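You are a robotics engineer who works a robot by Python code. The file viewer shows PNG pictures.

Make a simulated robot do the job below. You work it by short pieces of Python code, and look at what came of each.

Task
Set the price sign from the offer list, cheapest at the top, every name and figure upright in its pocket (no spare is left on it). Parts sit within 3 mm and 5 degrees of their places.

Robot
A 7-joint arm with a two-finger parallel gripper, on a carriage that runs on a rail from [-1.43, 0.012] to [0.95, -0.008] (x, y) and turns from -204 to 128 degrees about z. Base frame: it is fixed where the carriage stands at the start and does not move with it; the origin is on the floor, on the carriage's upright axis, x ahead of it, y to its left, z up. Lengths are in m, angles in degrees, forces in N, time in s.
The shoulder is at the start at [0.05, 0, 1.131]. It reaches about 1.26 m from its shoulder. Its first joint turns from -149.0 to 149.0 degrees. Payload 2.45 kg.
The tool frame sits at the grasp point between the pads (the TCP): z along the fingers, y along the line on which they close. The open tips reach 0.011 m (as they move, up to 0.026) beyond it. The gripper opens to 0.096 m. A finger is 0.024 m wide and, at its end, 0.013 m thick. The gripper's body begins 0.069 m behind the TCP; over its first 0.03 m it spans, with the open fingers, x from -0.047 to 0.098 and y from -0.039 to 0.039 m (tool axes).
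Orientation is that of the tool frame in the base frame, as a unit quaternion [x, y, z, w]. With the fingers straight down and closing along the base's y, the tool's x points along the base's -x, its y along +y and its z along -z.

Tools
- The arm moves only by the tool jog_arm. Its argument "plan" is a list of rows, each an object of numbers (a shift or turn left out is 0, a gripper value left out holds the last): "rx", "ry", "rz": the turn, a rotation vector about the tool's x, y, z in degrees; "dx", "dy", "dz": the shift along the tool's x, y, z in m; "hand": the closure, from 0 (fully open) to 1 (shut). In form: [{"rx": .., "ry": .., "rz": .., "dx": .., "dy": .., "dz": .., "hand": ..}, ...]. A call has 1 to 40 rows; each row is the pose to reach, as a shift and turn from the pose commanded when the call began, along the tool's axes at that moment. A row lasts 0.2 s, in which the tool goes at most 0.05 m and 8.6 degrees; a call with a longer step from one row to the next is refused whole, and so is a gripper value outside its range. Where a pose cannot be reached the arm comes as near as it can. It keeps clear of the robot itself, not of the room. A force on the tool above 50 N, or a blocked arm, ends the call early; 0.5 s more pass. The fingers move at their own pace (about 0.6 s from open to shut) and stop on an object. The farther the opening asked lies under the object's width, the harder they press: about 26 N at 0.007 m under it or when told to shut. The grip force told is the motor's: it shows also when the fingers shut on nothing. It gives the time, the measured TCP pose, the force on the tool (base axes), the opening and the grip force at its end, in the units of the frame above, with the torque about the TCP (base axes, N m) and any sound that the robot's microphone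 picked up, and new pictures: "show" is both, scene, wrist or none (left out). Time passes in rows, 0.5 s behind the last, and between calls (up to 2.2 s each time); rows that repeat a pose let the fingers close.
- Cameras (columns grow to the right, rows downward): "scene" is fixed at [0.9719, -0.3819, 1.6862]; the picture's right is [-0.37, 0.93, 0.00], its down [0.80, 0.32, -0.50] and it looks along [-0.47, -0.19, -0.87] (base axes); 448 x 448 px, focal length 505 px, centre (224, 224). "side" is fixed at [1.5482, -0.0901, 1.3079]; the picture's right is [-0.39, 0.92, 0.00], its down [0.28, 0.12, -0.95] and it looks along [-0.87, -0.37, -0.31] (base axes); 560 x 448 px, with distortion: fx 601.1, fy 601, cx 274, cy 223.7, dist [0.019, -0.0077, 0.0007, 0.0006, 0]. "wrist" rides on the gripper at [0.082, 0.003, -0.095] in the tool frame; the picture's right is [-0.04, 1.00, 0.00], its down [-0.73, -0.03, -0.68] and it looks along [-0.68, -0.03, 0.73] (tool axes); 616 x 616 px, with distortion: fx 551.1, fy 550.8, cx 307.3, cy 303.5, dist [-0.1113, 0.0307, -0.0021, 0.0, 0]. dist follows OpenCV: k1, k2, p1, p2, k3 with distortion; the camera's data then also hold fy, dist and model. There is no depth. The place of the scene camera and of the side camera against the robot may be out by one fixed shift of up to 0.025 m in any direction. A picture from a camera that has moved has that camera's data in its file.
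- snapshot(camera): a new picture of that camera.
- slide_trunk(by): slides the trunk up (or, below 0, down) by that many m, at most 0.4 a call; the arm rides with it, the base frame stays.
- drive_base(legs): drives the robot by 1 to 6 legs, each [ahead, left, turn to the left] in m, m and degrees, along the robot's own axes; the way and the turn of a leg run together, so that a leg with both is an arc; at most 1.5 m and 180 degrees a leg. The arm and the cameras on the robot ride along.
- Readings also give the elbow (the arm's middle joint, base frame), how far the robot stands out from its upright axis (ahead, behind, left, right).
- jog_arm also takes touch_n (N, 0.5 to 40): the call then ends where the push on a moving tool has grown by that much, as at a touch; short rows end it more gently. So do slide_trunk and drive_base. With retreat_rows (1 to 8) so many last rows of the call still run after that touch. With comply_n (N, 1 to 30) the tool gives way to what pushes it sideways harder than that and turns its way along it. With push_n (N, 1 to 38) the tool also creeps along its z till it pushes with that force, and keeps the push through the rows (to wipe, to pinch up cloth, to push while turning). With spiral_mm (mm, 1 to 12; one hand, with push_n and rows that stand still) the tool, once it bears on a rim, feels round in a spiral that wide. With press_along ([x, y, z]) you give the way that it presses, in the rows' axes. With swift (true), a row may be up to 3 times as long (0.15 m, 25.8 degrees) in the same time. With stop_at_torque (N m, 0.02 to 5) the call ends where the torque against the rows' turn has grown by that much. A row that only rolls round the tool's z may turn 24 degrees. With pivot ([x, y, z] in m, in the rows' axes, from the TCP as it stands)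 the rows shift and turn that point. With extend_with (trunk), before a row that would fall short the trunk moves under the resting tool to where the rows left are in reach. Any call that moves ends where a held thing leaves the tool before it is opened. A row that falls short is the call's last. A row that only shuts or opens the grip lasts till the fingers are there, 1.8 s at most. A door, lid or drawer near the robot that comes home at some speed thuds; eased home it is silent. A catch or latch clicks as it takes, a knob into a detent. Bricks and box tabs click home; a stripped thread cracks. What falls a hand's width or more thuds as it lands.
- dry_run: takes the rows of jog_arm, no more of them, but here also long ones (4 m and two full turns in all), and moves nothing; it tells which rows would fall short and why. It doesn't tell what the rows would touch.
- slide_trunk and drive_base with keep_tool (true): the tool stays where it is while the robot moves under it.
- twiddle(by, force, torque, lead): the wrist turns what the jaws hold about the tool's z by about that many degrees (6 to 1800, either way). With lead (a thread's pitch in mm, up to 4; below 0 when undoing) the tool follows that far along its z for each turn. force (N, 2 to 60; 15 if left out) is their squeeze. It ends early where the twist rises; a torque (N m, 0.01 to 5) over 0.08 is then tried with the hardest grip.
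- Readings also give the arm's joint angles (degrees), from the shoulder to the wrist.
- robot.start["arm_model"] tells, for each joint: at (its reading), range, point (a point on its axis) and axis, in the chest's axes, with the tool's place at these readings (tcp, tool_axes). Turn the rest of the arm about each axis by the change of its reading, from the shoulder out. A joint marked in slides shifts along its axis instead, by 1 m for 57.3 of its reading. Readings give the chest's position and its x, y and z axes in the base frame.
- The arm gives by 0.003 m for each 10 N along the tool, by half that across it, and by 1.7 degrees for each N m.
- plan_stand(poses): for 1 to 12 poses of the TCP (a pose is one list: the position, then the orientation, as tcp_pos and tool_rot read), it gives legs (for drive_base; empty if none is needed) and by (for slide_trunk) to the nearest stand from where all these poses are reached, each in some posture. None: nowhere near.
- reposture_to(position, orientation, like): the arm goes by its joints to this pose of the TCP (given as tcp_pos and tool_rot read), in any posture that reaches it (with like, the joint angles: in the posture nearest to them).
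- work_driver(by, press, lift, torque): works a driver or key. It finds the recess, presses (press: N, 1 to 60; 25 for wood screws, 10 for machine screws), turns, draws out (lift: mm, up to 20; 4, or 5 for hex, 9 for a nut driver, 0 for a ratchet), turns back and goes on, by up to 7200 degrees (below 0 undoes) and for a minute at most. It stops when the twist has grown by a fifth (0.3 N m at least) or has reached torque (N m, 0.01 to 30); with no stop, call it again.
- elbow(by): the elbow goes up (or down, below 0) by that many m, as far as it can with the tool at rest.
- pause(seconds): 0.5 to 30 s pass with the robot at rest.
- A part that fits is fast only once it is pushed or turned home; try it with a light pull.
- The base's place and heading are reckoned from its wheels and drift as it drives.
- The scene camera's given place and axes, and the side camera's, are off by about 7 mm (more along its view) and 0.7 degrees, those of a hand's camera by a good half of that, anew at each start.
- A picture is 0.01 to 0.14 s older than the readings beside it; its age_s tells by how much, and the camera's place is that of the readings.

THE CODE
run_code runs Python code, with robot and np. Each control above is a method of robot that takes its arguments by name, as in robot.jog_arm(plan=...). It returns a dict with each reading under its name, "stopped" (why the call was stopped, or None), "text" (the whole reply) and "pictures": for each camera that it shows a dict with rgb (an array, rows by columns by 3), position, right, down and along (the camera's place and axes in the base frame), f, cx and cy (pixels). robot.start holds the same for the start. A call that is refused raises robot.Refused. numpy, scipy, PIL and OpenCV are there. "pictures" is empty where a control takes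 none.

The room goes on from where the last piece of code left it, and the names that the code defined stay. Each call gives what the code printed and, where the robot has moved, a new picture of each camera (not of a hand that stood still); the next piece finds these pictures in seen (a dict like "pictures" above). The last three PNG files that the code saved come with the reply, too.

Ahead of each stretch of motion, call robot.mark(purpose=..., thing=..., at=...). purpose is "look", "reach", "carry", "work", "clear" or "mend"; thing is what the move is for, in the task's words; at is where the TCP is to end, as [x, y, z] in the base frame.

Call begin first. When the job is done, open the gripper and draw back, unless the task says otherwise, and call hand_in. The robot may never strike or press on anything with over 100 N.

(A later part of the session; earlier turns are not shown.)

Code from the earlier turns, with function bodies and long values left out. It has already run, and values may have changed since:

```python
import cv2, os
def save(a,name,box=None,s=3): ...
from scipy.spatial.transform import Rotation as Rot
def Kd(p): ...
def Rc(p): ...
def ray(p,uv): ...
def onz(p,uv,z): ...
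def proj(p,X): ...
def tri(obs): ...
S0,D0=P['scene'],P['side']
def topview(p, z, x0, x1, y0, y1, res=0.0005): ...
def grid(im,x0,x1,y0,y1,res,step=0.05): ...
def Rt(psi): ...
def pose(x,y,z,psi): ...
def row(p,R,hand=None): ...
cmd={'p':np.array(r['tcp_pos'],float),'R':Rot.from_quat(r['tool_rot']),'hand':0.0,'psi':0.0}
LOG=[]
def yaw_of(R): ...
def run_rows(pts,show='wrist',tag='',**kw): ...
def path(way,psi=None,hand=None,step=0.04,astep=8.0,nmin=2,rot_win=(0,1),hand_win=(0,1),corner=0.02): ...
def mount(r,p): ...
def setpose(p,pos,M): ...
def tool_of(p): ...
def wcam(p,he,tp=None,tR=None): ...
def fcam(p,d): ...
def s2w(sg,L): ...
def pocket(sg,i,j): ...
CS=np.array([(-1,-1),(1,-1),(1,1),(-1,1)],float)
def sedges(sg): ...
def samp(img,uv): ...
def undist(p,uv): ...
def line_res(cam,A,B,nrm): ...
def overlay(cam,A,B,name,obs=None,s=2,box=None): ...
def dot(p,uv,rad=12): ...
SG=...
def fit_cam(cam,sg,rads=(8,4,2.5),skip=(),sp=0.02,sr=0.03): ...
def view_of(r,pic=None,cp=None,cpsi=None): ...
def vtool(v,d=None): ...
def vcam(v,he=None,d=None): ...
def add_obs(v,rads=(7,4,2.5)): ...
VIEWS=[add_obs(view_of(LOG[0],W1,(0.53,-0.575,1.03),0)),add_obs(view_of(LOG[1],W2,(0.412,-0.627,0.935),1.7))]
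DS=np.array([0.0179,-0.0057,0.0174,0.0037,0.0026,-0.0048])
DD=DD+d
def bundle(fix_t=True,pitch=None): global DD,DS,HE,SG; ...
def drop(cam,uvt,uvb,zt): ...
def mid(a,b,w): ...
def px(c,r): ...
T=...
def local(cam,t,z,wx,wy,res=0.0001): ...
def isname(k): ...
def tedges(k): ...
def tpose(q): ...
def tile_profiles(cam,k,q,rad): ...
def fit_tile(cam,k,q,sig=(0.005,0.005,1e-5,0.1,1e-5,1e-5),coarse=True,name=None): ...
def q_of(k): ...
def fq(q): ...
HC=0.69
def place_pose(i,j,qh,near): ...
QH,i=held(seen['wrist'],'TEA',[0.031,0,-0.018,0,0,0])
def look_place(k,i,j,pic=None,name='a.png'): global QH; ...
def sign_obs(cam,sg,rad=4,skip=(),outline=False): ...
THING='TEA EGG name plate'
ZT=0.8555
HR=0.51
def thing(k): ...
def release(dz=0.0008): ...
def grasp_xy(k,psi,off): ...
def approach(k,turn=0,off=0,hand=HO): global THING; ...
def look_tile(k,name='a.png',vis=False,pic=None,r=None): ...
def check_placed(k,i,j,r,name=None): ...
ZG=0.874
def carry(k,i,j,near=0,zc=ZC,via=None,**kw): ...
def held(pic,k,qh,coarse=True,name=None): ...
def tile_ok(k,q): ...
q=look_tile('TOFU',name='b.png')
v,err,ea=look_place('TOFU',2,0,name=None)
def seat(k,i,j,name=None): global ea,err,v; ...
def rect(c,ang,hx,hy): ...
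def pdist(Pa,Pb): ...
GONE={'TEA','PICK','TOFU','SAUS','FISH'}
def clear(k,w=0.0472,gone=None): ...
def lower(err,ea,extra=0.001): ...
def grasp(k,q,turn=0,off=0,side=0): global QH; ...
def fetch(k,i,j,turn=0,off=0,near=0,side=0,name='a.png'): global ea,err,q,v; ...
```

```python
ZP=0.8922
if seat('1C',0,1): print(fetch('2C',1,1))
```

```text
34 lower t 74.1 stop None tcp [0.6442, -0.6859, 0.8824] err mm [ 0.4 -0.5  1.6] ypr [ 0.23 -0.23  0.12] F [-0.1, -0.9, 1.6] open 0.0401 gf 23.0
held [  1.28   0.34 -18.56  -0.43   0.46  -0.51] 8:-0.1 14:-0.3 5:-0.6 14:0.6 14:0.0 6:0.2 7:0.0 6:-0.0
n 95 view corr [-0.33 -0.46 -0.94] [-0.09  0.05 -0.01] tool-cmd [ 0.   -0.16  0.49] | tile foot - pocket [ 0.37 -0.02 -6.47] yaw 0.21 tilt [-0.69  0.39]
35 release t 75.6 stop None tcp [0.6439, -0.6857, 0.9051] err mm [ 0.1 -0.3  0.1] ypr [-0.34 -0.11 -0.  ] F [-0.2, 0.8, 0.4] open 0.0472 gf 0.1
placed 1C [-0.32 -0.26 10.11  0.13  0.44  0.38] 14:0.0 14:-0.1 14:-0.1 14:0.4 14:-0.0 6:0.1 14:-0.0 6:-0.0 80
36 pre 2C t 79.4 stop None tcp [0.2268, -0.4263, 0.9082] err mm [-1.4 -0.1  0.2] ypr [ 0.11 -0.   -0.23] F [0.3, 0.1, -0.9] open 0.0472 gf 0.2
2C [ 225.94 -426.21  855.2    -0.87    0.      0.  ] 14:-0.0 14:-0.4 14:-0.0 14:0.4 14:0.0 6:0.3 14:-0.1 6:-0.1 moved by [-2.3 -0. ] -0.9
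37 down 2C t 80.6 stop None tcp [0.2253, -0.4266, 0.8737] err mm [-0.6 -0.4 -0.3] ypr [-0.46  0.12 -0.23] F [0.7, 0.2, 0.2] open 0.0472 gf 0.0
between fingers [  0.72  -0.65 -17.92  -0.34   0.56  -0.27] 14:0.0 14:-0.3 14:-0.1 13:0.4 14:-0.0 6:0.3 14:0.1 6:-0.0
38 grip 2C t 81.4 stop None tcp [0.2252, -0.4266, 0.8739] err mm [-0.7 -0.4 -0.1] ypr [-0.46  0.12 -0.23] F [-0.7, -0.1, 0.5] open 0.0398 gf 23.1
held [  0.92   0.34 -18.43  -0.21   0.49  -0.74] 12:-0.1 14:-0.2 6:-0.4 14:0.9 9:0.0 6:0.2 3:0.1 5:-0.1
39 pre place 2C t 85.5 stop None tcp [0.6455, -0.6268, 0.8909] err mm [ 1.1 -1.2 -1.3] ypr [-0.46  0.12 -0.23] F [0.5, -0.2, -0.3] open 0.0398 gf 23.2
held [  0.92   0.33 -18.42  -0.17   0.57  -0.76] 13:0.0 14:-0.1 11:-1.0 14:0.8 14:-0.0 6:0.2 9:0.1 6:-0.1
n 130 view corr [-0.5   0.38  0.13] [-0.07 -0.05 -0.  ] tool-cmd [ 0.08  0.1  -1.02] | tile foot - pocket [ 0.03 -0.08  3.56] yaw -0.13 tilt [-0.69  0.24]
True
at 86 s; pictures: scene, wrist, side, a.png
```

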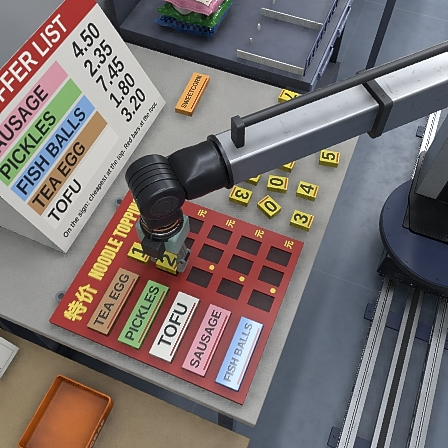

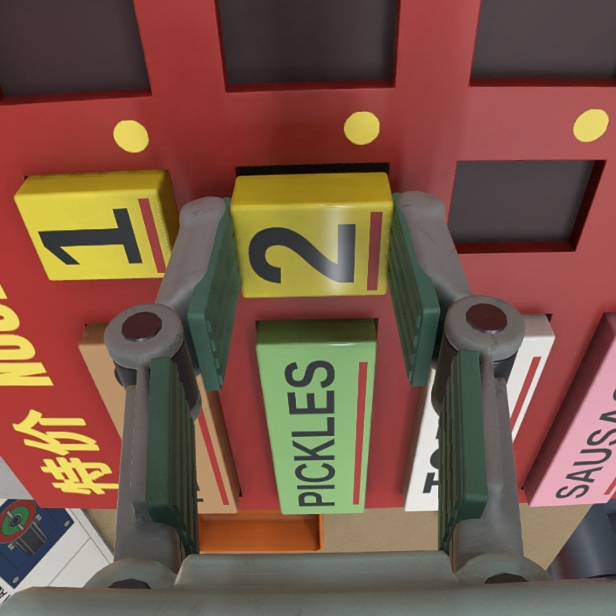

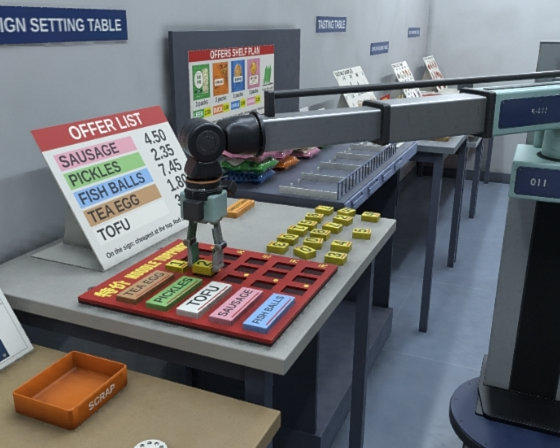

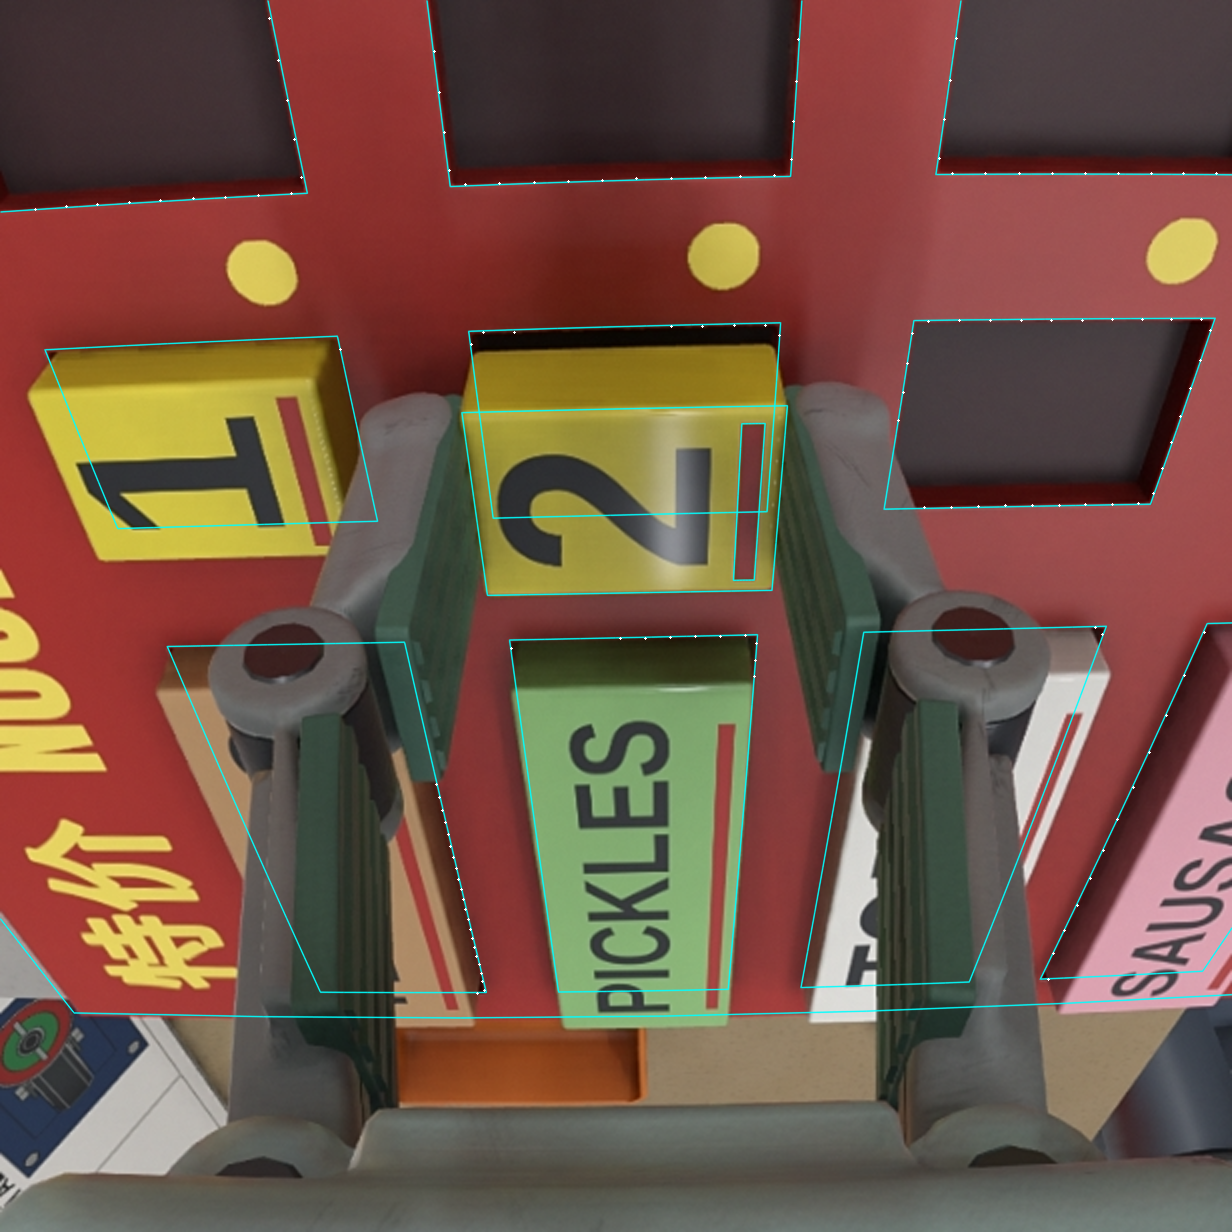

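```python
_held=held
def held(pic,k,qh,coarse=True,name=None):
    b=np.array([-0.00045,-0.0002,0.0006,0,0,0.009]) if (not isname(k) and cmd['hand']==HC) else np.zeros(6)
    q,i=_held(pic,k,np.array(qh)-b,name=name); return q+b,i
v,err,ea=look_place('2C',1,1,name=None)
if seat('2C',1,1): print(fetch('3C',2,1,name=None))
```

```text
held [  0.48   0.13 -17.83  -0.18   0.56  -0.25] 14:0.0 14:-0.2 13:-0.9 14:0.8 14:-0.0 6:0.2 14:0.1 6:-0.1
n 131 view corr [-0.49  0.38  0.11] [-0.06 -0.06 -0.  ] tool-cmd [ 0.08  0.1  -1.04] | tile foot - pocket [-0.54 -0.28  4.12] yaw -0.14 tilt [-0.19  0.25]
40 lower t 87.3 stop stopped in row 4: the force on the tool changed by as much as was asked; the commanded pose now lies on the row's line, as far along as the tool got tcp [0.6447, -0.6249, 0.8811] err mm [-0.5  0.5  1.1] ypr [-0.23  0.11 -0.11] F [0.5, 1.0, 1.2] open 0.0398 gf 23.4
held [  0.42   0.13 -17.77  -0.19   0.59  -0.23] 12:-0.0 14:-0.1 10:-0.8 14:0.8 14:-0.0 6:0.2 9:0.1 6:-0.1
n 114 view corr [ 0.26 -0.3  -0.23] [-0.11 -0.05  0.07] tool-cmd [ 0.73 -1.   -0.05] | tile foot - pocket [ 0.43 -0.71 -5.93] yaw 0.13 tilt [-0.22  0.27]
41 release t 88.6 stop None tcp [0.6453, -0.6245, 0.9058] err mm [0.6 0.4 0.8] ypr [-0.23  0.11 -0.11] F [-0.1, 0.5, 1.0] open 0.0468 gf 0.1
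placed 2C [ 0.31 -0.7  10.2   0.12  0.71  0.19] 14:0.0 14:-0.2 14:-0.0 14:0.5 14:-0.0 6:0.1 14:-0.0 6:-0.1 104
42 pre 3C t 91.0 stop None tcp [0.4595, -0.4296, 0.9095] err mm [ 0.9 -1.   1.5] ypr [-0.69  0.   -0.  ] F [0.9, 0.4, 0.6] open 0.0468 gf 0.1
3C [ 457.16 -427.65  855.96   -0.81    0.      0.  ] 14:0.2 14:-0.3 14:0.0 14:0.4 14:-0.0 6:0.2 14:0.0 5:-0.1 moved by [-1.4  0.9] 0.2
43 down 3C t 92.3 stop None tcp [0.4574, -0.4288, 0.8762] err mm [ 0.2 -1.1  2.2] ypr [-0.69  0.   -0.  ] F [-0.2, -0.4, 0.6] open 0.0468 gf 0.1
between fingers [  0.89   0.02 -19.98  -0.01   0.32  -0.14] 14:-0.0 14:-0.3 14:-0.1 14:0.5 14:-0.1 6:0.2 14:0.0 6:-0.0
44 grip 3C t 92.9 stop None tcp [0.4574, -0.4289, 0.8758] err mm [ 0.2 -1.2  1.8] ypr [-0.23  0.   -0.  ] F [-0.9, -0.2, -0.4] open 0.0399 gf 23.7
held [  0.73   0.21 -19.26  -0.16   0.44  -0.35] 14:-0.0 14:-0.4 6:-0.9 14:0.3 7:0.0 6:0.3 3:0.2 -
45 pre place 3C t 95.4 stop None tcp [0.6474, -0.5648, 0.8938] err mm [2.2 0.6 1.6] ypr [-0.23  0.   -0.  ] F [-0.2, -0.2, -1.0] open 0.0399 gf 23.7
held [  0.65   0.14 -19.13  -0.01   0.51  -0.32] 14:-0.0 14:-0.3 9:-0.9 14:0.2 10:-0.1 6:0.3 6:0.1 6:0.0
n 150 view corr [-0.8  -0.26  0.04] [-0.05 -0.04 -0.  ] tool-cmd [1.53 0.23 0.82] | tile foot - pocket [1.46 0.16 4.69] yaw 0.31 tilt [-0.35  0.46]
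True
at 95 s; pictures: scene, wrist, side
```

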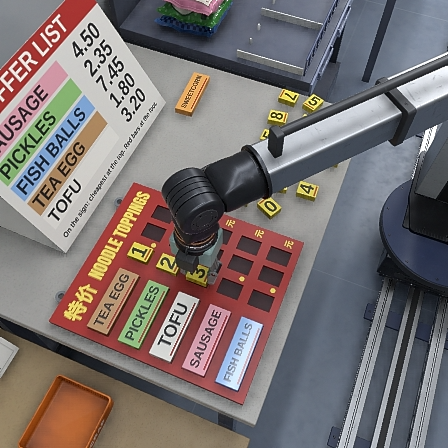

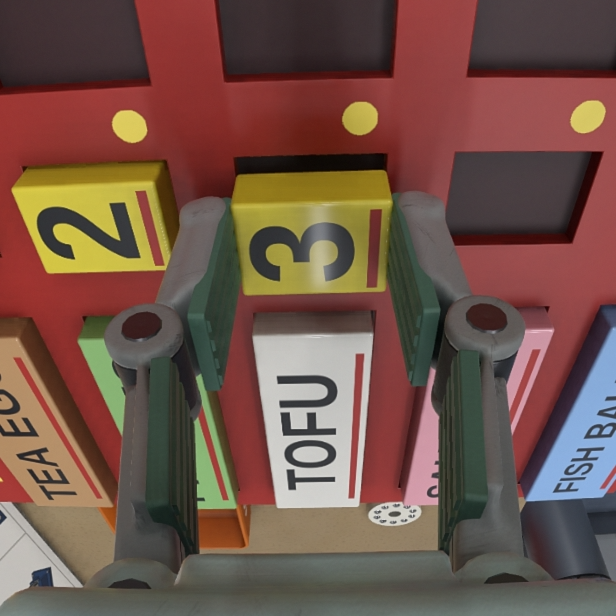

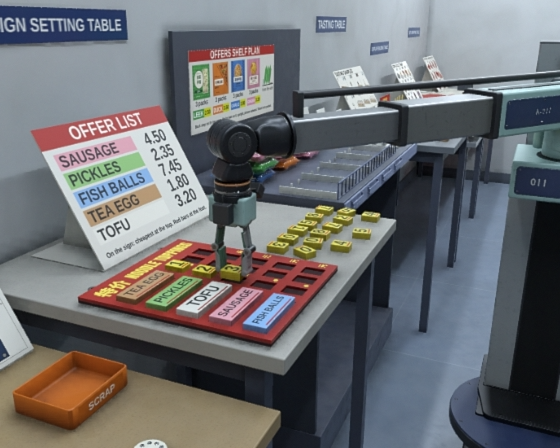

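```python
r40=LOG[40]; M0p=np.array(r40['tcp_pos']); M0R=Rot.from_quat(r40['tool_rot'])
T0p=M0p+np.array([0.0005,-0.0005,0.0005]); T0R=Rt(np.degrees(SG[3])+0.21+0.1)
dR=T0R*M0R.inv(); cmd['p']=T0p+dR.apply(cmd['p']-M0p); cmd['R']=dR*cmd['R']; print(cmd['p'],yaw_of(cmd['R']))
import re
def run_rows(pts,show='wrist',tag='',**kw):
    rows=[row(p,Rt(ps),h) for p,ps,h in pts]
    r=robot.jog_arm(plan=rows,show=show,**kw)
    p,ps=np.array(pts[-1][0],float),pts[-1][1]
    if r['stopped']:
        m=re.search(r'row (\d+)',r['stopped']); n=int(m.group(1)) if m else len(pts); al=[(cmd['p'],cmd['psi'],0)]+list(pts); X=np.array(r['tcp_pos']); best=None
        for a,b in zip(al[:n],al[1:n+1]):
            d=np.array(b[0])-a[0]; t=np.clip((X-a[0])@d/(d@d+1e-12),0,1); c=a[0]+t*d
            if best is None or np.linalg.norm(c-X)<best[0]: best=(np.linalg.norm(c-X),c,a[1]+t*(b[1]-a[1]))
        p,ps=best[1],best[2]
    cmd['p']=p; cmd['R']=Rt(ps); cmd['psi']=ps; cmd['hand']=pts[-1][2]
    r['tag']=tag; r['cmd']=p.copy(); LOG.append(r)
    print(len(LOG)-1,tag,'t',r['time'],'stop',r['stopped'],'tcp',r['tcp_pos'],'err mm',np.round((np.array(r['tcp_pos'])-pts[-1][0])*1e3,1),'ypr',np.round(yaw_of(Rot.from_quat(r['tool_rot'])),2),'F',r['wrist_force'],'open',r['opening'],'gf',r['gripper_force'],[l for l in r['text'].split('\n') if 'sound' in l or 'heard' in l or 'short' in l])
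    return r
if seat('3C',2,1): print(fetch('4C1',3,1,name=None))
```

```text
[ 0.6456 -0.5659  0.8928] [-0.2457 -0.1147  0.1145]
46 lower t 96.5 stop None tcp [0.6472, -0.5659, 0.8828] err mm [ 2.  -0.4  1.5] ypr [-0.69  0.11  0.  ] F [0.5, -0.9, 1.8] open 0.0399 gf 23.4 []
held [  0.7    0.12 -19.19   0.06   0.59  -0.34] 11:-0.0 14:-0.3 8:-0.8 14:0.3 5:-0.1 6:0.3 3:0.2 6:0.0
n 145 view corr [-0.51  0.19 -0.32] [-0.01 -0.1   0.04] tool-cmd [1.   0.76 0.94] | tile foot - pocket [ 1.    0.54 -6.12] yaw -0.13 tilt [-0.39  0.5 ]
47 release t 98.0 stop None tcp [0.6447, -0.5659, 0.9047] err mm [-0.5 -0.4 -0.3] ypr [-0.69  0.11  0.  ] F [0.0, -0.4, 0.9] open 0.0473 gf 0.0 []
placed 3C [ 0.73  0.53 10.01 -0.06  0.38  0.13] 14:-0.0 14:-0.2 14:0.0 14:0.4 14:0.0 6:0.1 14:-0.0 5:-0.0 126
48 pre 4C1 t 100.6 stop None tcp [0.3875, -0.4388, 0.9076] err mm [ 0.1  0.6 -0.4] ypr [ 1.15  0.   -0.  ] F [-0.8, -0.8, 0.3] open 0.0473 gf 0.0 []
4C1 [ 386.61 -437.86  855.77    1.89    0.      0.  ] 14:0.1 14:-0.3 14:0.1 14:0.5 14:-0.0 6:0.3 14:-0.0 5:-0.0 moved by [-0.8  1.5] 0.9
49 down 4C1 t 101.8 stop None tcp [0.3881, -0.4378, 0.8756] err mm [1.5 0.1 1.6] ypr [ 2.06 -0.11  0.  ] F [0.2, 0.3, -0.6] open 0.0473 gf 0.1 []
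between fingers [ -0.71  -0.63 -19.13  -0.09   0.52  -0.04] 14:0.0 14:-0.3 14:-0.1 13:0.6 14:0.0 6:0.3 14:0.0 6:-0.0
50 grip 4C1 t 102.3 stop None tcp [0.3881, -0.4377, 0.8755] err mm [1.5 0.2 1.5] ypr [ 2.06 -0.11  0.  ] F [0.7, -0.5, 0.1] open 0.0399 gf 23.7 []
held [ -0.62   0.11 -18.57  -0.1    0.4    0.29] 13:-0.0 14:-0.2 8:-0.6 13:0.6 14:0.0 6:0.2 8:0.1 6:-0.0
51 pre place 4C1 t 105.1 stop None tcp [0.6474, -0.505, 0.8923] err mm [0.2 0.3 0.1] ypr [-0.11 -0.    0.11] F [0.2, -0.5, -0.1] open 0.0399 gf 23.2 []
held [ -0.63   0.15 -18.55  -0.11   0.35   0.26] 14:-0.1 14:-0.2 8:-0.7 14:0.6 10:-0.0 6:0.1 5:0.1 6:-0.0
n 139 view corr [ 0.31 -0.01 -0.7 ] [ 0.02 -0.01  0.01] tool-cmd [ 0.56  0.15 -0.03] | tile foot - pocket [0.53 0.26 4.41] yaw 0.33 tilt [0.3 0.5]
True
at 105 s; pictures: scene, wrist, side
```

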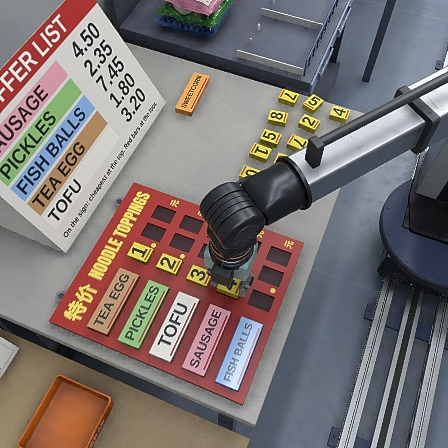

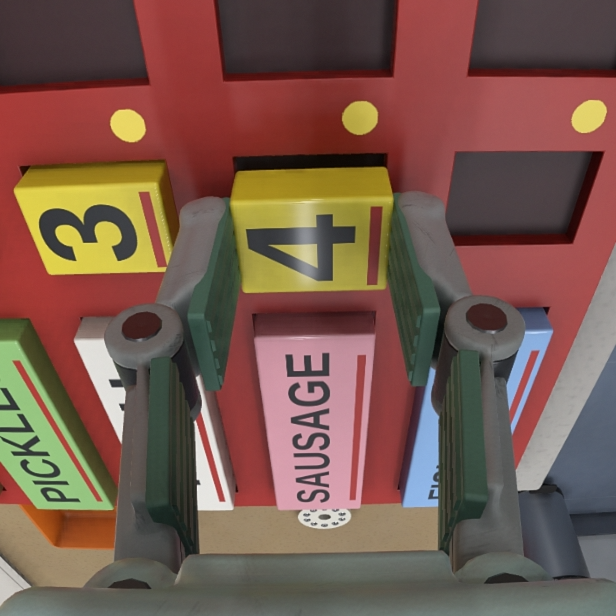

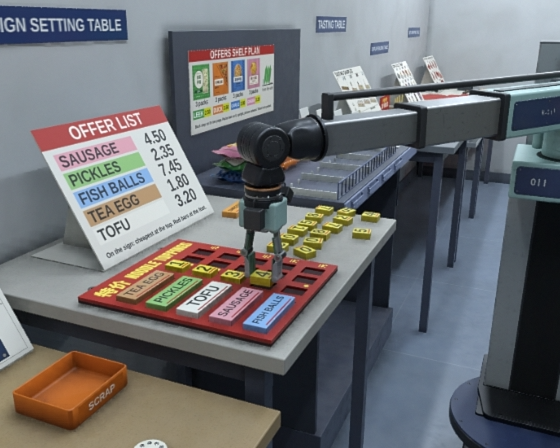

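```python
for k in T:
    if k not in GONE: T[k][0]-=np.interp(T[k][0],[0.15,0.45],[0.0028,0.0008]); T[k][1]+=np.interp(T[k][1],[-0.62,-0.43],[-0.0007,0.0007])
ZG=0.8737
def seat(k,i,j,name=None):
    global v,err,ea
    VIEWS.append(v); e=err.copy(); e[:2]-=0.35*(v['tp']-cmd['p'])[:2]
    r=lower(e,0.7*ea,extra=0.0007); v,err,ea=look_place(k,i,j,name=name)
    tl=np.degrees(np.hypot(QH[4],QH[5]))
    if err[2]<-0.0043 and np.abs(err[:2]).max()<0.0018 and tl<2.0:
        r=release(0); d=check_placed(k,i,j,r); return abs(d[2]-0.010)<0.0015 and np.abs(d[:2]).max()<0.002 and np.abs(d[3:]).max()<0.05
    print('NOT SEATED'); return False
if seat('4C1',3,1): print(fetch('8A',0,2,name=None))
```

```text
52 lower t 106.3 stop None tcp [0.6486, -0.5048, 0.8814] err mm [1.9 0.7 0.3] ypr [-0.57 -0.    0.11] F [-0.2, 0.9, 2.2] open 0.0399 gf 23.1 []
held [ -0.62   0.15 -18.57  -0.13   0.38   0.23] 14:-0.1 14:-0.1 6:-0.5 14:0.8 7:-0.0 6:0.1 4:0.1 5:-0.1
n 128 view corr [-0.49 -0.36  0.17] [ 0.03 -0.02  0.05] tool-cmd [0.85 0.18 0.64] | tile foot - pocket [ 0.4   0.08 -6.07] yaw -0.19 tilt [0.25 0.49]
53 release t 108.0 stop None tcp [0.6468, -0.505, 0.9035] err mm [ 0.1  0.5 -1.5] ypr [-0.57 -0.    0.11] F [0.5, 0.0, -1.1] open 0.0472 gf 0.0 []
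placed 4C1 [ 0.46 -0.34 10.04 -0.04  0.7   0.04] 14:-0.0 14:-0.3 14:-0.1 14:0.2 14:-0.0 6:0.2 14:0.0 5:0.0 116
54 pre 8A t 111.5 stop None tcp [0.2244, -0.559, 0.9083] err mm [ 1.7 -0.6  0.3] ypr [ 8.95 -0.01 -0.11] F [-0.3, -0.4, 0.8] open 0.0472 gf 0.2 []
8A [ 225.15 -558.    856.22    6.23    0.     -0.  ] 14:0.2 14:-0.3 14:0.0 13:0.2 14:-0.0 6:0.3 14:0.0 6:0.0 moved by [2.5 0.4] -2.8
55 down 8A t 112.8 stop None tcp [0.2257, -0.5592, 0.8735] err mm [ 0.5 -1.2 -0.2] ypr [ 6.65 -0.01 -0.11] F [0.2, 0.4, 0.1] open 0.0472 gf 0.2 []
between fingers [ -1.24   0.55 -18.09  -0.36   0.57  -0.08] 14:-0.0 14:-0.3 14:-0.1 13:0.6 14:0.0 6:0.2 14:0.0 6:-0.0
56 grip 8A t 113.3 stop None tcp [0.2257, -0.5592, 0.8734] err mm [ 0.5 -1.2 -0.3] ypr [ 6.65 -0.01 -0.11] F [0.6, -0.3, 0.2] open 0.0397 gf 23.3 []
held [ -1.05   0.13 -17.79   0.05   0.51   0.04] 12:-0.0 14:-0.4 6:-0.4 12:0.6 14:0.0 6:0.3 6:0.0 6:0.0
57 pre place 8A t 116.8 stop None tcp [0.5935, -0.6845, 0.8932] err mm [-0.6  0.4  1. ] ypr [-0.11  0.11  0.  ] F [0.7, 1.0, 0.0] open 0.0397 gf 23.2 []
held [ -1.13   0.15 -17.67   0.     0.44  -0.01] 14:-0.0 14:-0.2 13:-1.1 14:0.7 14:-0.0 6:0.2 14:0.1 6:-0.0
n 116 view corr [ 0.3  -0.39 -0.17] [-0.1   0.04 -0.02] tool-cmd [-0.04  0.43  0.04] | tile foot - pocket [-0.2   0.32  5.36] yaw 0.26 tilt [0.15 0.26]
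True
at 117 s; pictures: scene, wrist, side
```

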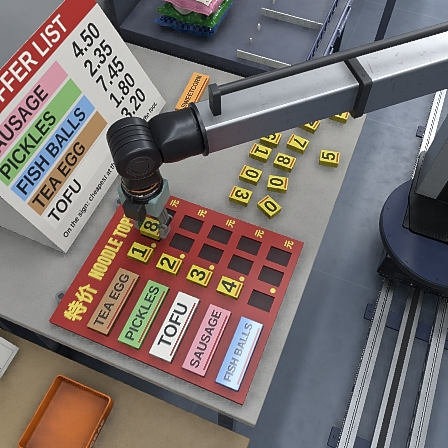

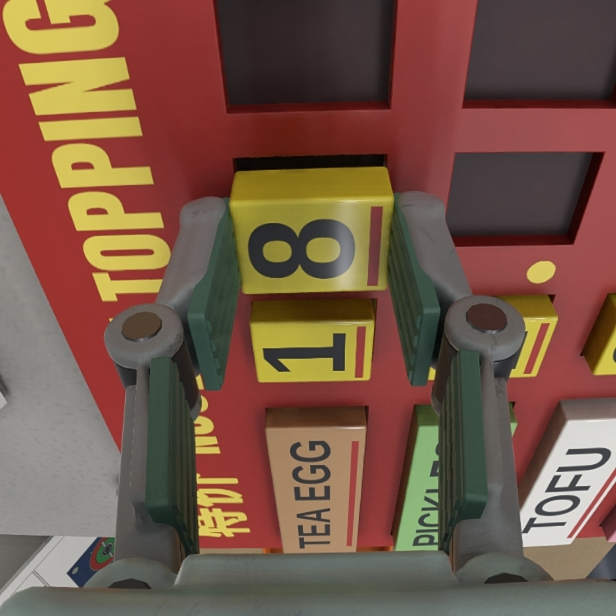

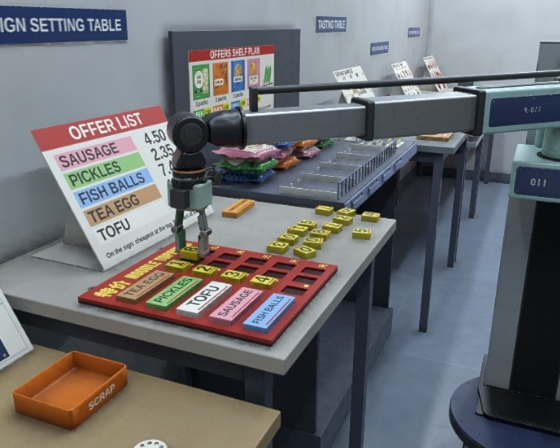

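```python
T['2B'][0]+=0.001
if seat('8A',0,2): print(fetch('2B',2,2,name=None))
```

```text
58 lower t 117.9 stop None tcp [0.5946, -0.686, 0.8826] err mm [ 0.4 -1.   2.4] ypr [-0.8   0.   -0.11] F [0.2, -0.3, 0.2] open 0.0397 gf 23.6 []
held [ -1.13   0.14 -17.7   -0.02   0.47  -0.01] 14:0.0 14:-0.3 14:-1.3 14:0.7 14:-0.0 6:0.2 14:0.1 6:-0.0
n 102 view corr [-0.7   0.12  0.33] [-0.1   0.11  0.08] tool-cmd [ 0.11 -0.48  1.7 ] | tile foot - pocket [ 0.04 -0.64 -5.02] yaw -0.28 tilt [0.13 0.23]
59 release t 119.4 stop None tcp [0.5934, -0.6861, 0.9048] err mm [-0.8 -1.1 -0.2] ypr [-0.8  -0.11 -0.12] F [0.1, 0.3, 0.7] open 0.0471 gf 0.0 []
placed 8A [-0.32 -0.14 10.25 -0.17  0.69 -0.06] 14:0.0 14:-0.1 14:-0.0 14:0.2 14:-0.0 6:0.2 14:-0.0 6:0.0 108
60 pre 2B t 122.9 stop None tcp [0.2157, -0.4885, 0.906] err mm [ 2.1 -1.  -2. ] ypr [-8.95  0.12 -0.11] F [0.5, 0.0, -0.3] open 0.0471 gf 0.0 []
2B [ 213.17 -488.88  855.3    -9.61    0.      0.  ] 14:-0.1 14:-0.4 14:0.0 14:0.3 14:0.0 6:0.3 14:-0.0 6:-0.1 moved by [-0.5 -1.3] -0.6
61 down 2B t 124.1 stop None tcp [0.2129, -0.4886, 0.8742] err mm [-0.3  0.3  0.5] ypr [-9.52  0.02 -0.23] F [-0.2, -0.8, -0.4] open 0.0471 gf 0.1 []
between fingers [ -0.51   1.02 -18.82  -0.05   0.53  -0.21] 14:-0.0 14:-0.2 14:-0.1 14:0.4 14:-0.0 6:0.2 14:0.0 6:-0.0
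62 grip 2B t 124.6 stop None tcp [0.2129, -0.4886, 0.8743] err mm [-0.3  0.3  0.6] ypr [-9.52  0.02 -0.23] F [0.8, -0.3, 0.0] open 0.0401 gf 23.4 []
held [ -0.27   0.12 -18.44  -0.19   0.3   -0.18] 11:0.1 14:-0.3 14:-1.5 14:0.3 14:0.0 6:0.3 14:0.1 6:-0.0
63 pre place 2B t 128.1 stop None tcp [0.5952, -0.5658, 0.8922] err mm [ 1.  -0.9  0. ] ypr [-0.34  0.11 -0.11] F [0.1, -0.3, -1.0] open 0.0401 gf 23.3 []
held [ -0.33   0.15 -18.35  -0.12   0.32  -0.12] 13:-0.0 14:-0.3 8:-0.8 14:0.4 7:-0.0 6:0.3 6:0.1 6:-0.0
n 178 view corr [-0.42  0.11 -0.09] [0.03 0.07 0.  ] tool-cmd [-0.05 -0.09 -0.25] | tile foot - pocket [-0.27 -0.14  4.39] yaw -0.01 tilt [0.12 0.17]
True
at 128 s; pictures: scene, wrist, side
```

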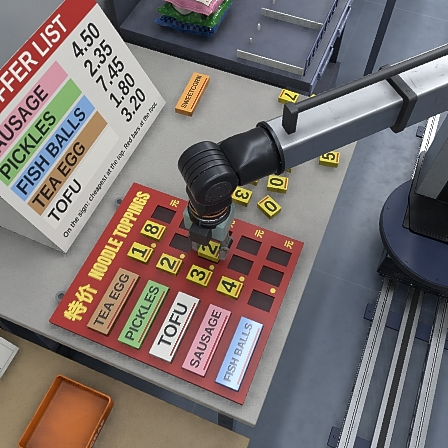

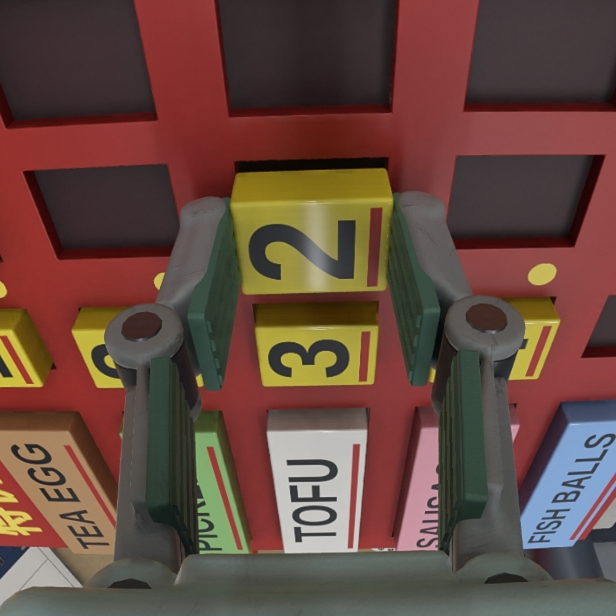

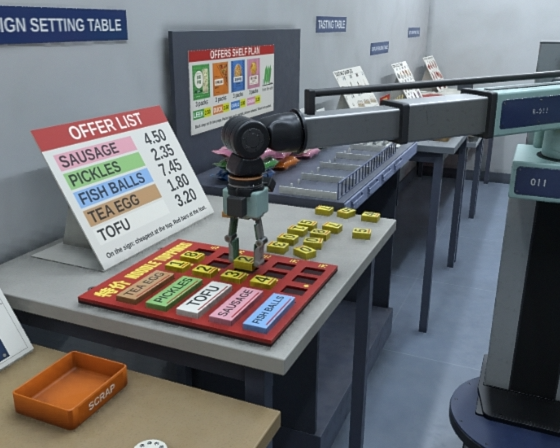

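```python
if seat('2B',2,2): print(fetch('5C',3,2,name=None))
save(S0['rgb'],'a.png',(200,0,400,130),5); save(D0['rgb'],'b.png',(260,130,430,250),6)
```

```text
64 lower t 129.4 stop None tcp [0.5956, -0.5664, 0.8816] err mm [ 1.  -1.6  0.7] ypr [-0.34  0.11 -0.11] F [-0.2, -0.5, 2.0] open 0.0401 gf 23.0 []
held [ -0.33   0.14 -18.35  -0.15   0.39  -0.22] 14:0.0 13:-0.2 12:-1.0 14:0.5 14:-0.0 6:0.2 9:0.1 6:-0.0
n 163 view corr [-0.79  0.84 -0.19] [-0.01  0.06 -0.01] tool-cmd [-0.26  0.03  0.7 ] | tile foot - pocket [-0.03  0.06 -6.  ] yaw -0.04 tilt [-0.04  0.22]
65 release t 130.9 stop None tcp [0.5932, -0.5653, 0.9062] err mm [-1.4 -0.5  1.2] ypr [-0.34  0.   -0.  ] F [0.2, 0.0, 0.5] open 0.0475 gf 0.0 []
placed 2B [-0.17  0.08 10.1   0.03  0.39  0.12] 14:0.0 14:-0.1 14:-0.0 14:0.3 14:0.0 6:0.1 14:-0.0 4:-0.1 167
66 pre 5C t 133.7 stop None tcp [0.2888, -0.4205, 0.9061] err mm [-0.3 -0.6 -1.9] ypr [10.78 -0.46  0.04] F [0.1, 0.3, 0.4] open 0.0475 gf 0.1 []
5C [ 288.98 -420.24  854.93    9.59    0.      0.  ] 14:-0.0 14:-0.4 14:-0.0 14:0.4 14:0.0 6:0.1 14:-0.0 5:-0.2 moved by [-0.2 -0.3] -1.4
67 down 5C t 134.9 stop None tcp [0.2893, -0.4212, 0.8742] err mm [ 0.3 -1.   0.5] ypr [ 9.64 -0.12 -0.1 ] F [0.1, 0.1, -0.6] open 0.0475 gf 0.1 []
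between fingers [ -0.42  -0.62 -18.47  -0.09   0.36   0.18] 9:0.0 14:-0.3 12:-0.1 13:0.2 14:0.0 6:0.2 14:0.0 6:0.0
68 grip 5C t 135.5 stop None tcp [0.2893, -0.4211, 0.8742] err mm [ 0.3 -0.9  0.5] ypr [ 9.64 -0.12 -0.1 ] F [-0.4, 0.8, -0.2] open 0.04 gf 23.3 []
held [ -0.69   0.12 -18.15  -0.41   0.5    0.17] 13:-1.5 14:-0.3 9:-1.5 13:0.4 14:0.0 6:0.4 13:0.1 6:0.0
69 pre place 5C t 138.8 stop None tcp [0.5939, -0.506, 0.8913] err mm [-1.3 -1.1 -0.9] ypr [ 0.11  0.   -0.  ] F [-0.6, 0.0, -0.1] open 0.04 gf 23.2 []
held [ -0.66   0.14 -18.19  -0.4    0.48   0.11] 14:-0.0 14:-0.3 12:-1.0 14:0.4 14:-0.0 6:0.2 14:0.1 5:-0.0
n 151 view corr [ 0.55 -0.09 -0.28] [-0.03  0.01 -0.03] tool-cmd [-0.28 -1.14 -1.42] | tile foot - pocket [-0.24 -1.19  3.38] yaw 0.2 tilt [0.11 0.39]
True
at 139 s; pictures: scene, wrist, side, a.png, b.png
```

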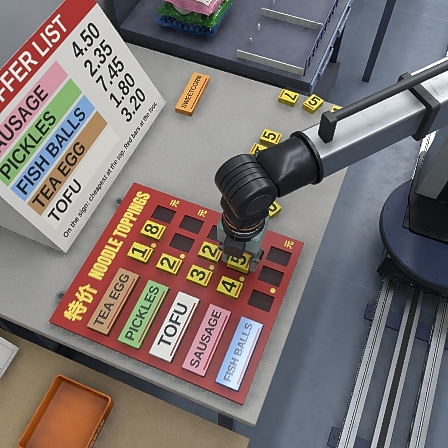

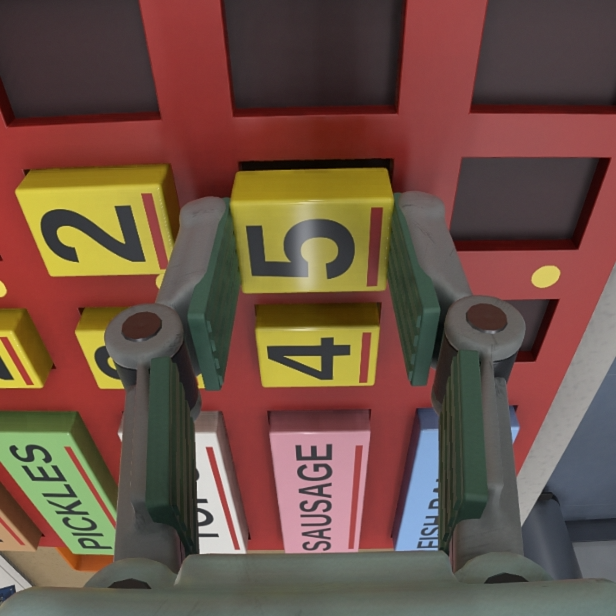

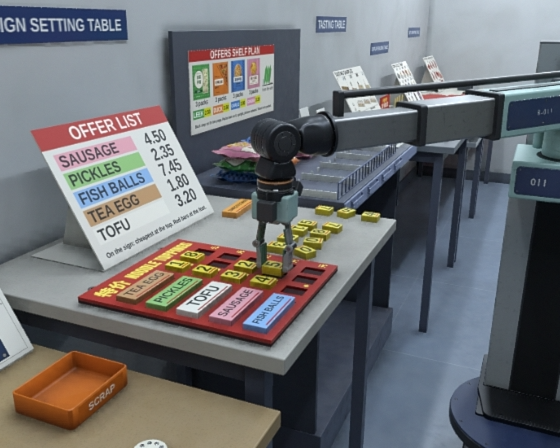

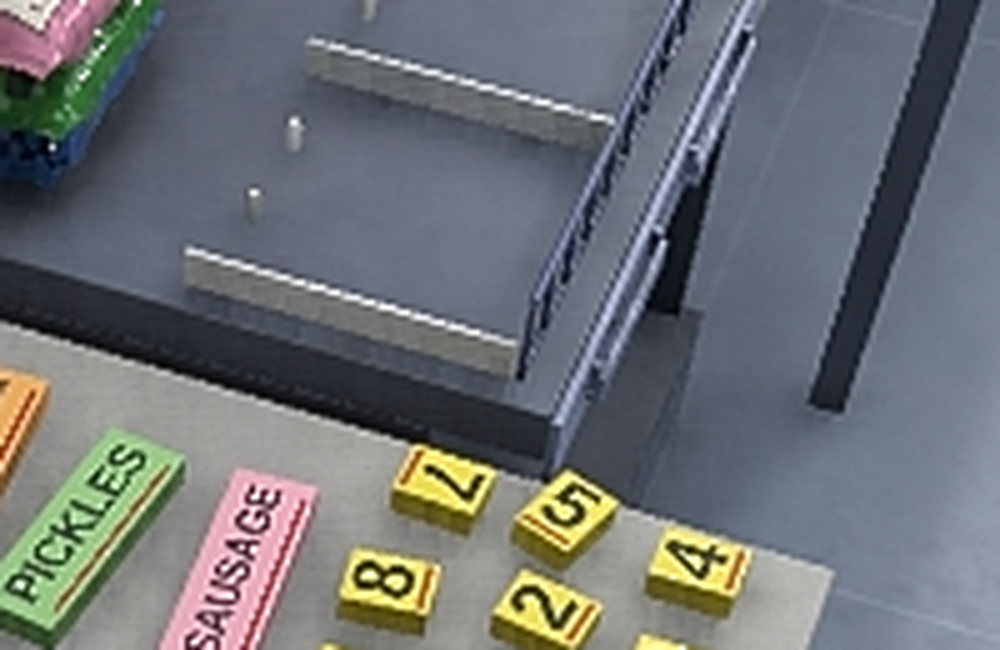

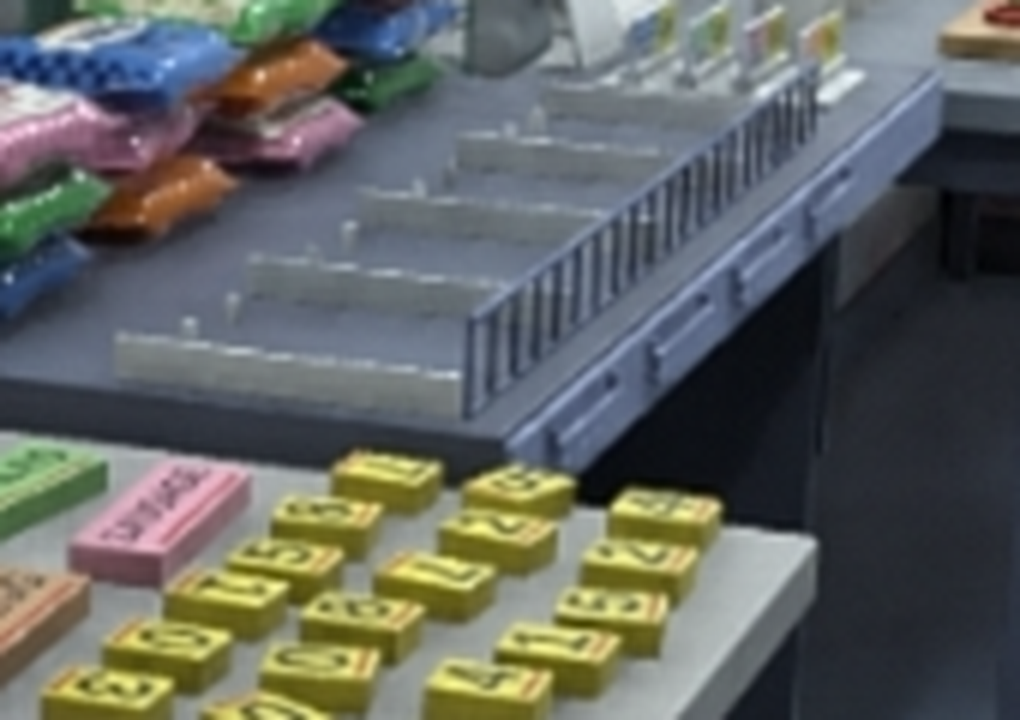

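```python
ok=seat('5C',3,2)
CS_=fcam(S0,DS);CD_=fcam(D0,DD)
for a,b in [((535,300),(471,318)),((555,420),(507,442))]:
    print(tri([(CS_,np.array(a)/5+[200,0]-.5),(CD_,np.array(b)/6+[260,130]-.5)]))
print(robot.dry_run(plan=[row((*T['4C2'][:2],z),Rt(1)) for z in (0.918,0.908,0.873)])['text'])
```

```text
70 lower t 139.9 stop None tcp [0.5952, -0.5042, 0.8822] err mm [ 0.  -0.1  1.5] ypr [ 0.11  0.   -0.  ] F [-0.4, 0.4, 2.8] open 0.04 gf 23.1 []
held [ -0.71   0.13 -18.14  -0.42   0.58   0.05] 14:-0.0 12:-0.2 6:-0.5 14:0.5 8:-0.0 6:0.1 5:0.1 5:-0.0
n 142 view corr [-0.03 -0.33  0.02] [-0.03 -0.    0.01] tool-cmd [ 0.13 -0.58  0.63] | tile foot - pocket [ 0.09  0.19 -6.02] yaw 0.18 tilt [0.04 0.46]
71 release t 141.6 stop None tcp [0.5967, -0.5054, 0.9064] err mm [ 1.5 -1.3  1.4] ypr [ 0.11 -0.11  0.  ] F [0.2, 0.6, -1.4] open 0.0472 gf 0.1 []
placed 5C [-0.06  0.18 10.12  0.34  0.54  0.19] 14:0.0 14:-0.1 14:-0.0 14:0.4 14:-0.0 6:0.1 14:-0.0 5:-0.1 139
(array([ 0.0863, -0.5421,  0.9055]), [np.float64(0.00017896752666766606), np.float64(0.00017896752666759268)])
(array([ 0.103 , -0.5191,  0.8564]), [np.float64(0.0004249237354389363), np.float64(0.0004249237354389543)])
every row is in reach
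at 142 s; pictures: scene, wrist, side
```

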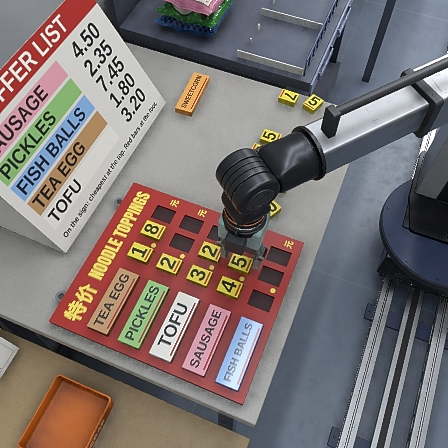

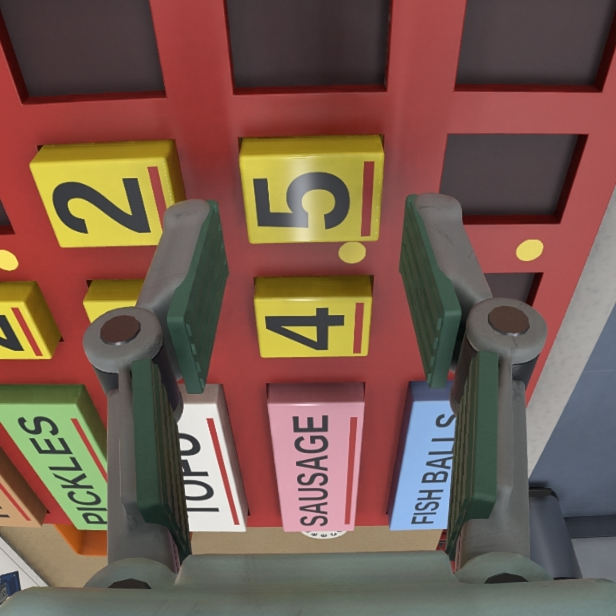

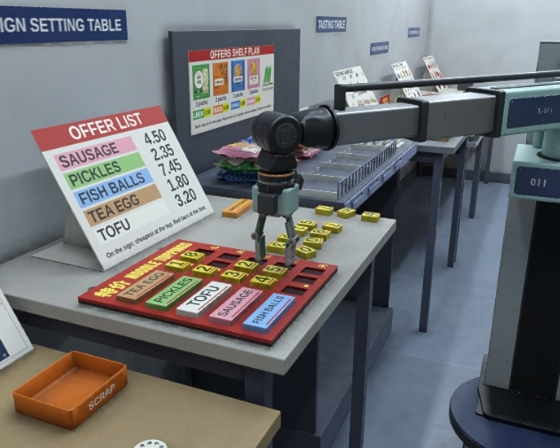

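```python
T['4C2'][0]+=0.001
print(fetch('4C2',4,2,name=None))
```

```text
72 pre 4C2 t 145.1 stop None tcp [0.1625, -0.4338, 0.9081] err mm [ 0.8 -0.3  0.1] ypr [ 1.15  0.11 -0.  ] F [0.4, 0.7, -0.1] open 0.0472 gf 0.0 []
4C2 [ 160.65 -434.04  854.89   -0.46    0.      0.  ] 14:-0.1 14:-0.4 14:-0.0 14:0.3 14:-0.0 6:0.2 14:-0.0 5:-0.1 moved by [-1.  -0.5] -1.5
73 down 4C2 t 146.3 stop None tcp [0.1613, -0.4347, 0.8748] err mm [ 0.7 -0.7  1.1] ypr [0.11 0.23 0.11] F [-0.1, -0.2, -1.2] open 0.0472 gf 0.1 []
between fingers [ -0.2    0.71 -18.76  -0.43   0.37  -0.32] 14:0.0 14:-0.2 10:-0.1 13:0.4 14:-0.0 6:0.2 14:0.0 6:-0.0
74 grip 4C2 t 147.1 stop None tcp [0.1613, -0.4348, 0.8748] err mm [ 0.7 -0.8  1.1] ypr [-0.46  0.23  0.  ] F [-0.2, -0.3, -0.2] open 0.04 gf 23.2 []
held [ -0.34   0.16 -18.33  -0.05   0.36  -0.27] 14:0.0 14:-0.5 5:-0.6 13:0.5 14:0.0 6:0.3 6:0.1 5:0.0
75 pre place 4C2 t 151.0 stop None tcp [0.595, -0.4428, 0.8922] err mm [-0.3  2.1  0. ] ypr [-0.46  0.23  0.12] F [0.2, 0.5, 0.1] open 0.04 gf 23.2 []
held [ -0.22   0.18 -18.44  -0.05   0.4   -0.22] 14:0.0 14:-0.5 5:-0.0 14:0.3 4:0.0 6:0.3 2:0.0 -
n 103 view corr [-0.62 -0.25  0.49] [-0.1   0.02  0.08] tool-cmd [-0.36  1.17  0.04] | tile foot - pocket [-0.37  1.15  4.6 ] yaw 0.08 tilt [-0.03  0.33]
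True
at 151 s; pictures: scene, wrist, side
```

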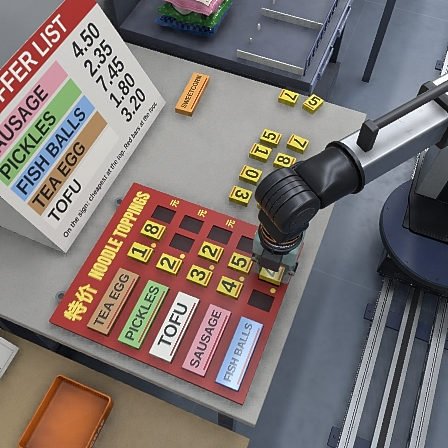

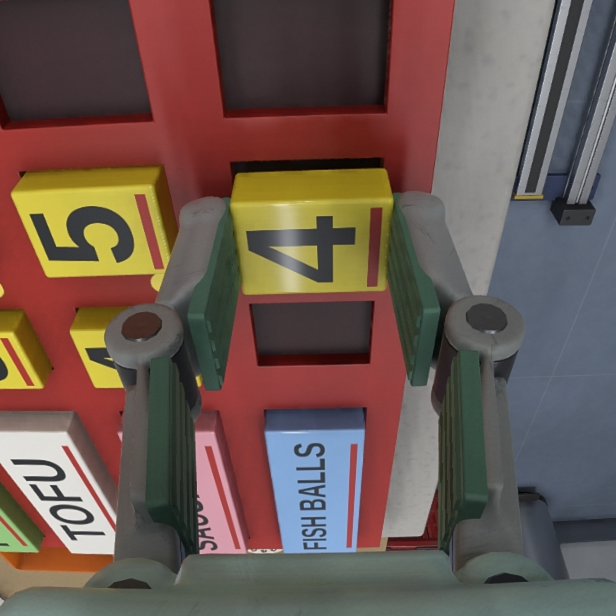

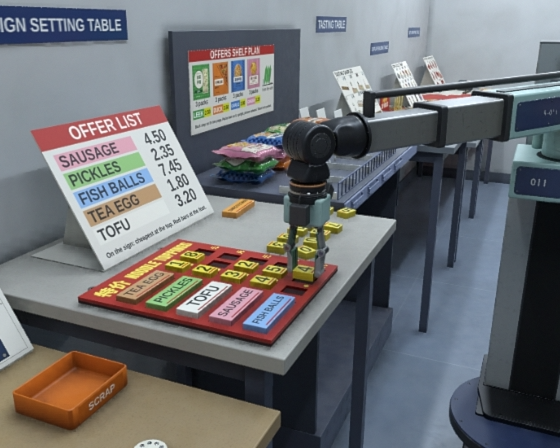

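```python
if seat('4C2',4,2):
    r=approach('0B2',hand=HR); q=look_tile('0B2',name='a.png'); T['0B2']=[q[0],q[1],np.degrees(q[3])]
    qa=look_tile('0A',name=None); T['0A']=[qa[0],qa[1],np.degrees(qa[3])]
    print(clear('0B2'))
```

```text
76 lower t 152.6 stop stopped in row 4: the force on the tool changed by as much as was asked; the commanded pose now lies on the row's line, as far along as the tool got tcp [0.5969, -0.446, 0.8823] err mm [ 1.2 -0.4  1.4] ypr [-0.46  0.11  0.12] F [1.0, 0.8, 0.6] open 0.04 gf 23.1 []
held [ -0.18   0.17 -18.54  -0.04   0.4   -0.46] 14:0.0 14:-0.3 7:-0.4 14:0.3 7:0.0 6:0.3 3:0.1 6:0.0
n 100 view corr [-0.64  0.16 -1.04] [-0.06  0.04  0.03] tool-cmd [ 0.43 -0.04 -0.82] | tile foot - pocket [ 0.99 -0.66 -6.26] yaw 0.06 tilt [-0.28  0.42]
77 release t 154.3 stop None tcp [0.5963, -0.4464, 0.9052] err mm [ 0.6 -0.8  0.2] ypr [-0.46  0.11  0.12] F [-0.6, 0.4, 0.0] open 0.0471 gf 0.1 []
placed 4C2 [ 0.6  -0.7  10.2   0.18  0.74  0.26] 14:0.0 14:-0.2 14:-0.1 14:0.3 14:-0.1 6:0.1 14:-0.0 6:-0.0 103
78 pre 0B2 t 156.6 stop None tcp [0.3961, -0.5015, 0.907] err mm [ 3.1 -0.7 -1. ] ypr [12.86 -0.09  0.24] F [0.8, 0.0, -0.2] open 0.0471 gf 0.1 []
0B2 [ 392.96 -500.37  855.     10.79    0.      0.  ] 14:0.0 14:-0.4 14:-0.0 13:0.2 14:-0.1 6:-0.0 14:-0.0 5:-0.4 moved by [-0.1  0.5] -2.2
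0A [ 393.07 -559.83  855.19  177.94    0.     -0.  ] 14:0.2 14:0.4 14:-0.6 14:-0.3 14:-0.2 5:-0.2 14:0.1 5:0.2 moved by [1.3 0.6] -1.1
[('0A', 1.1)]
at 157 s; pictures: scene, wrist, side, a.png
```

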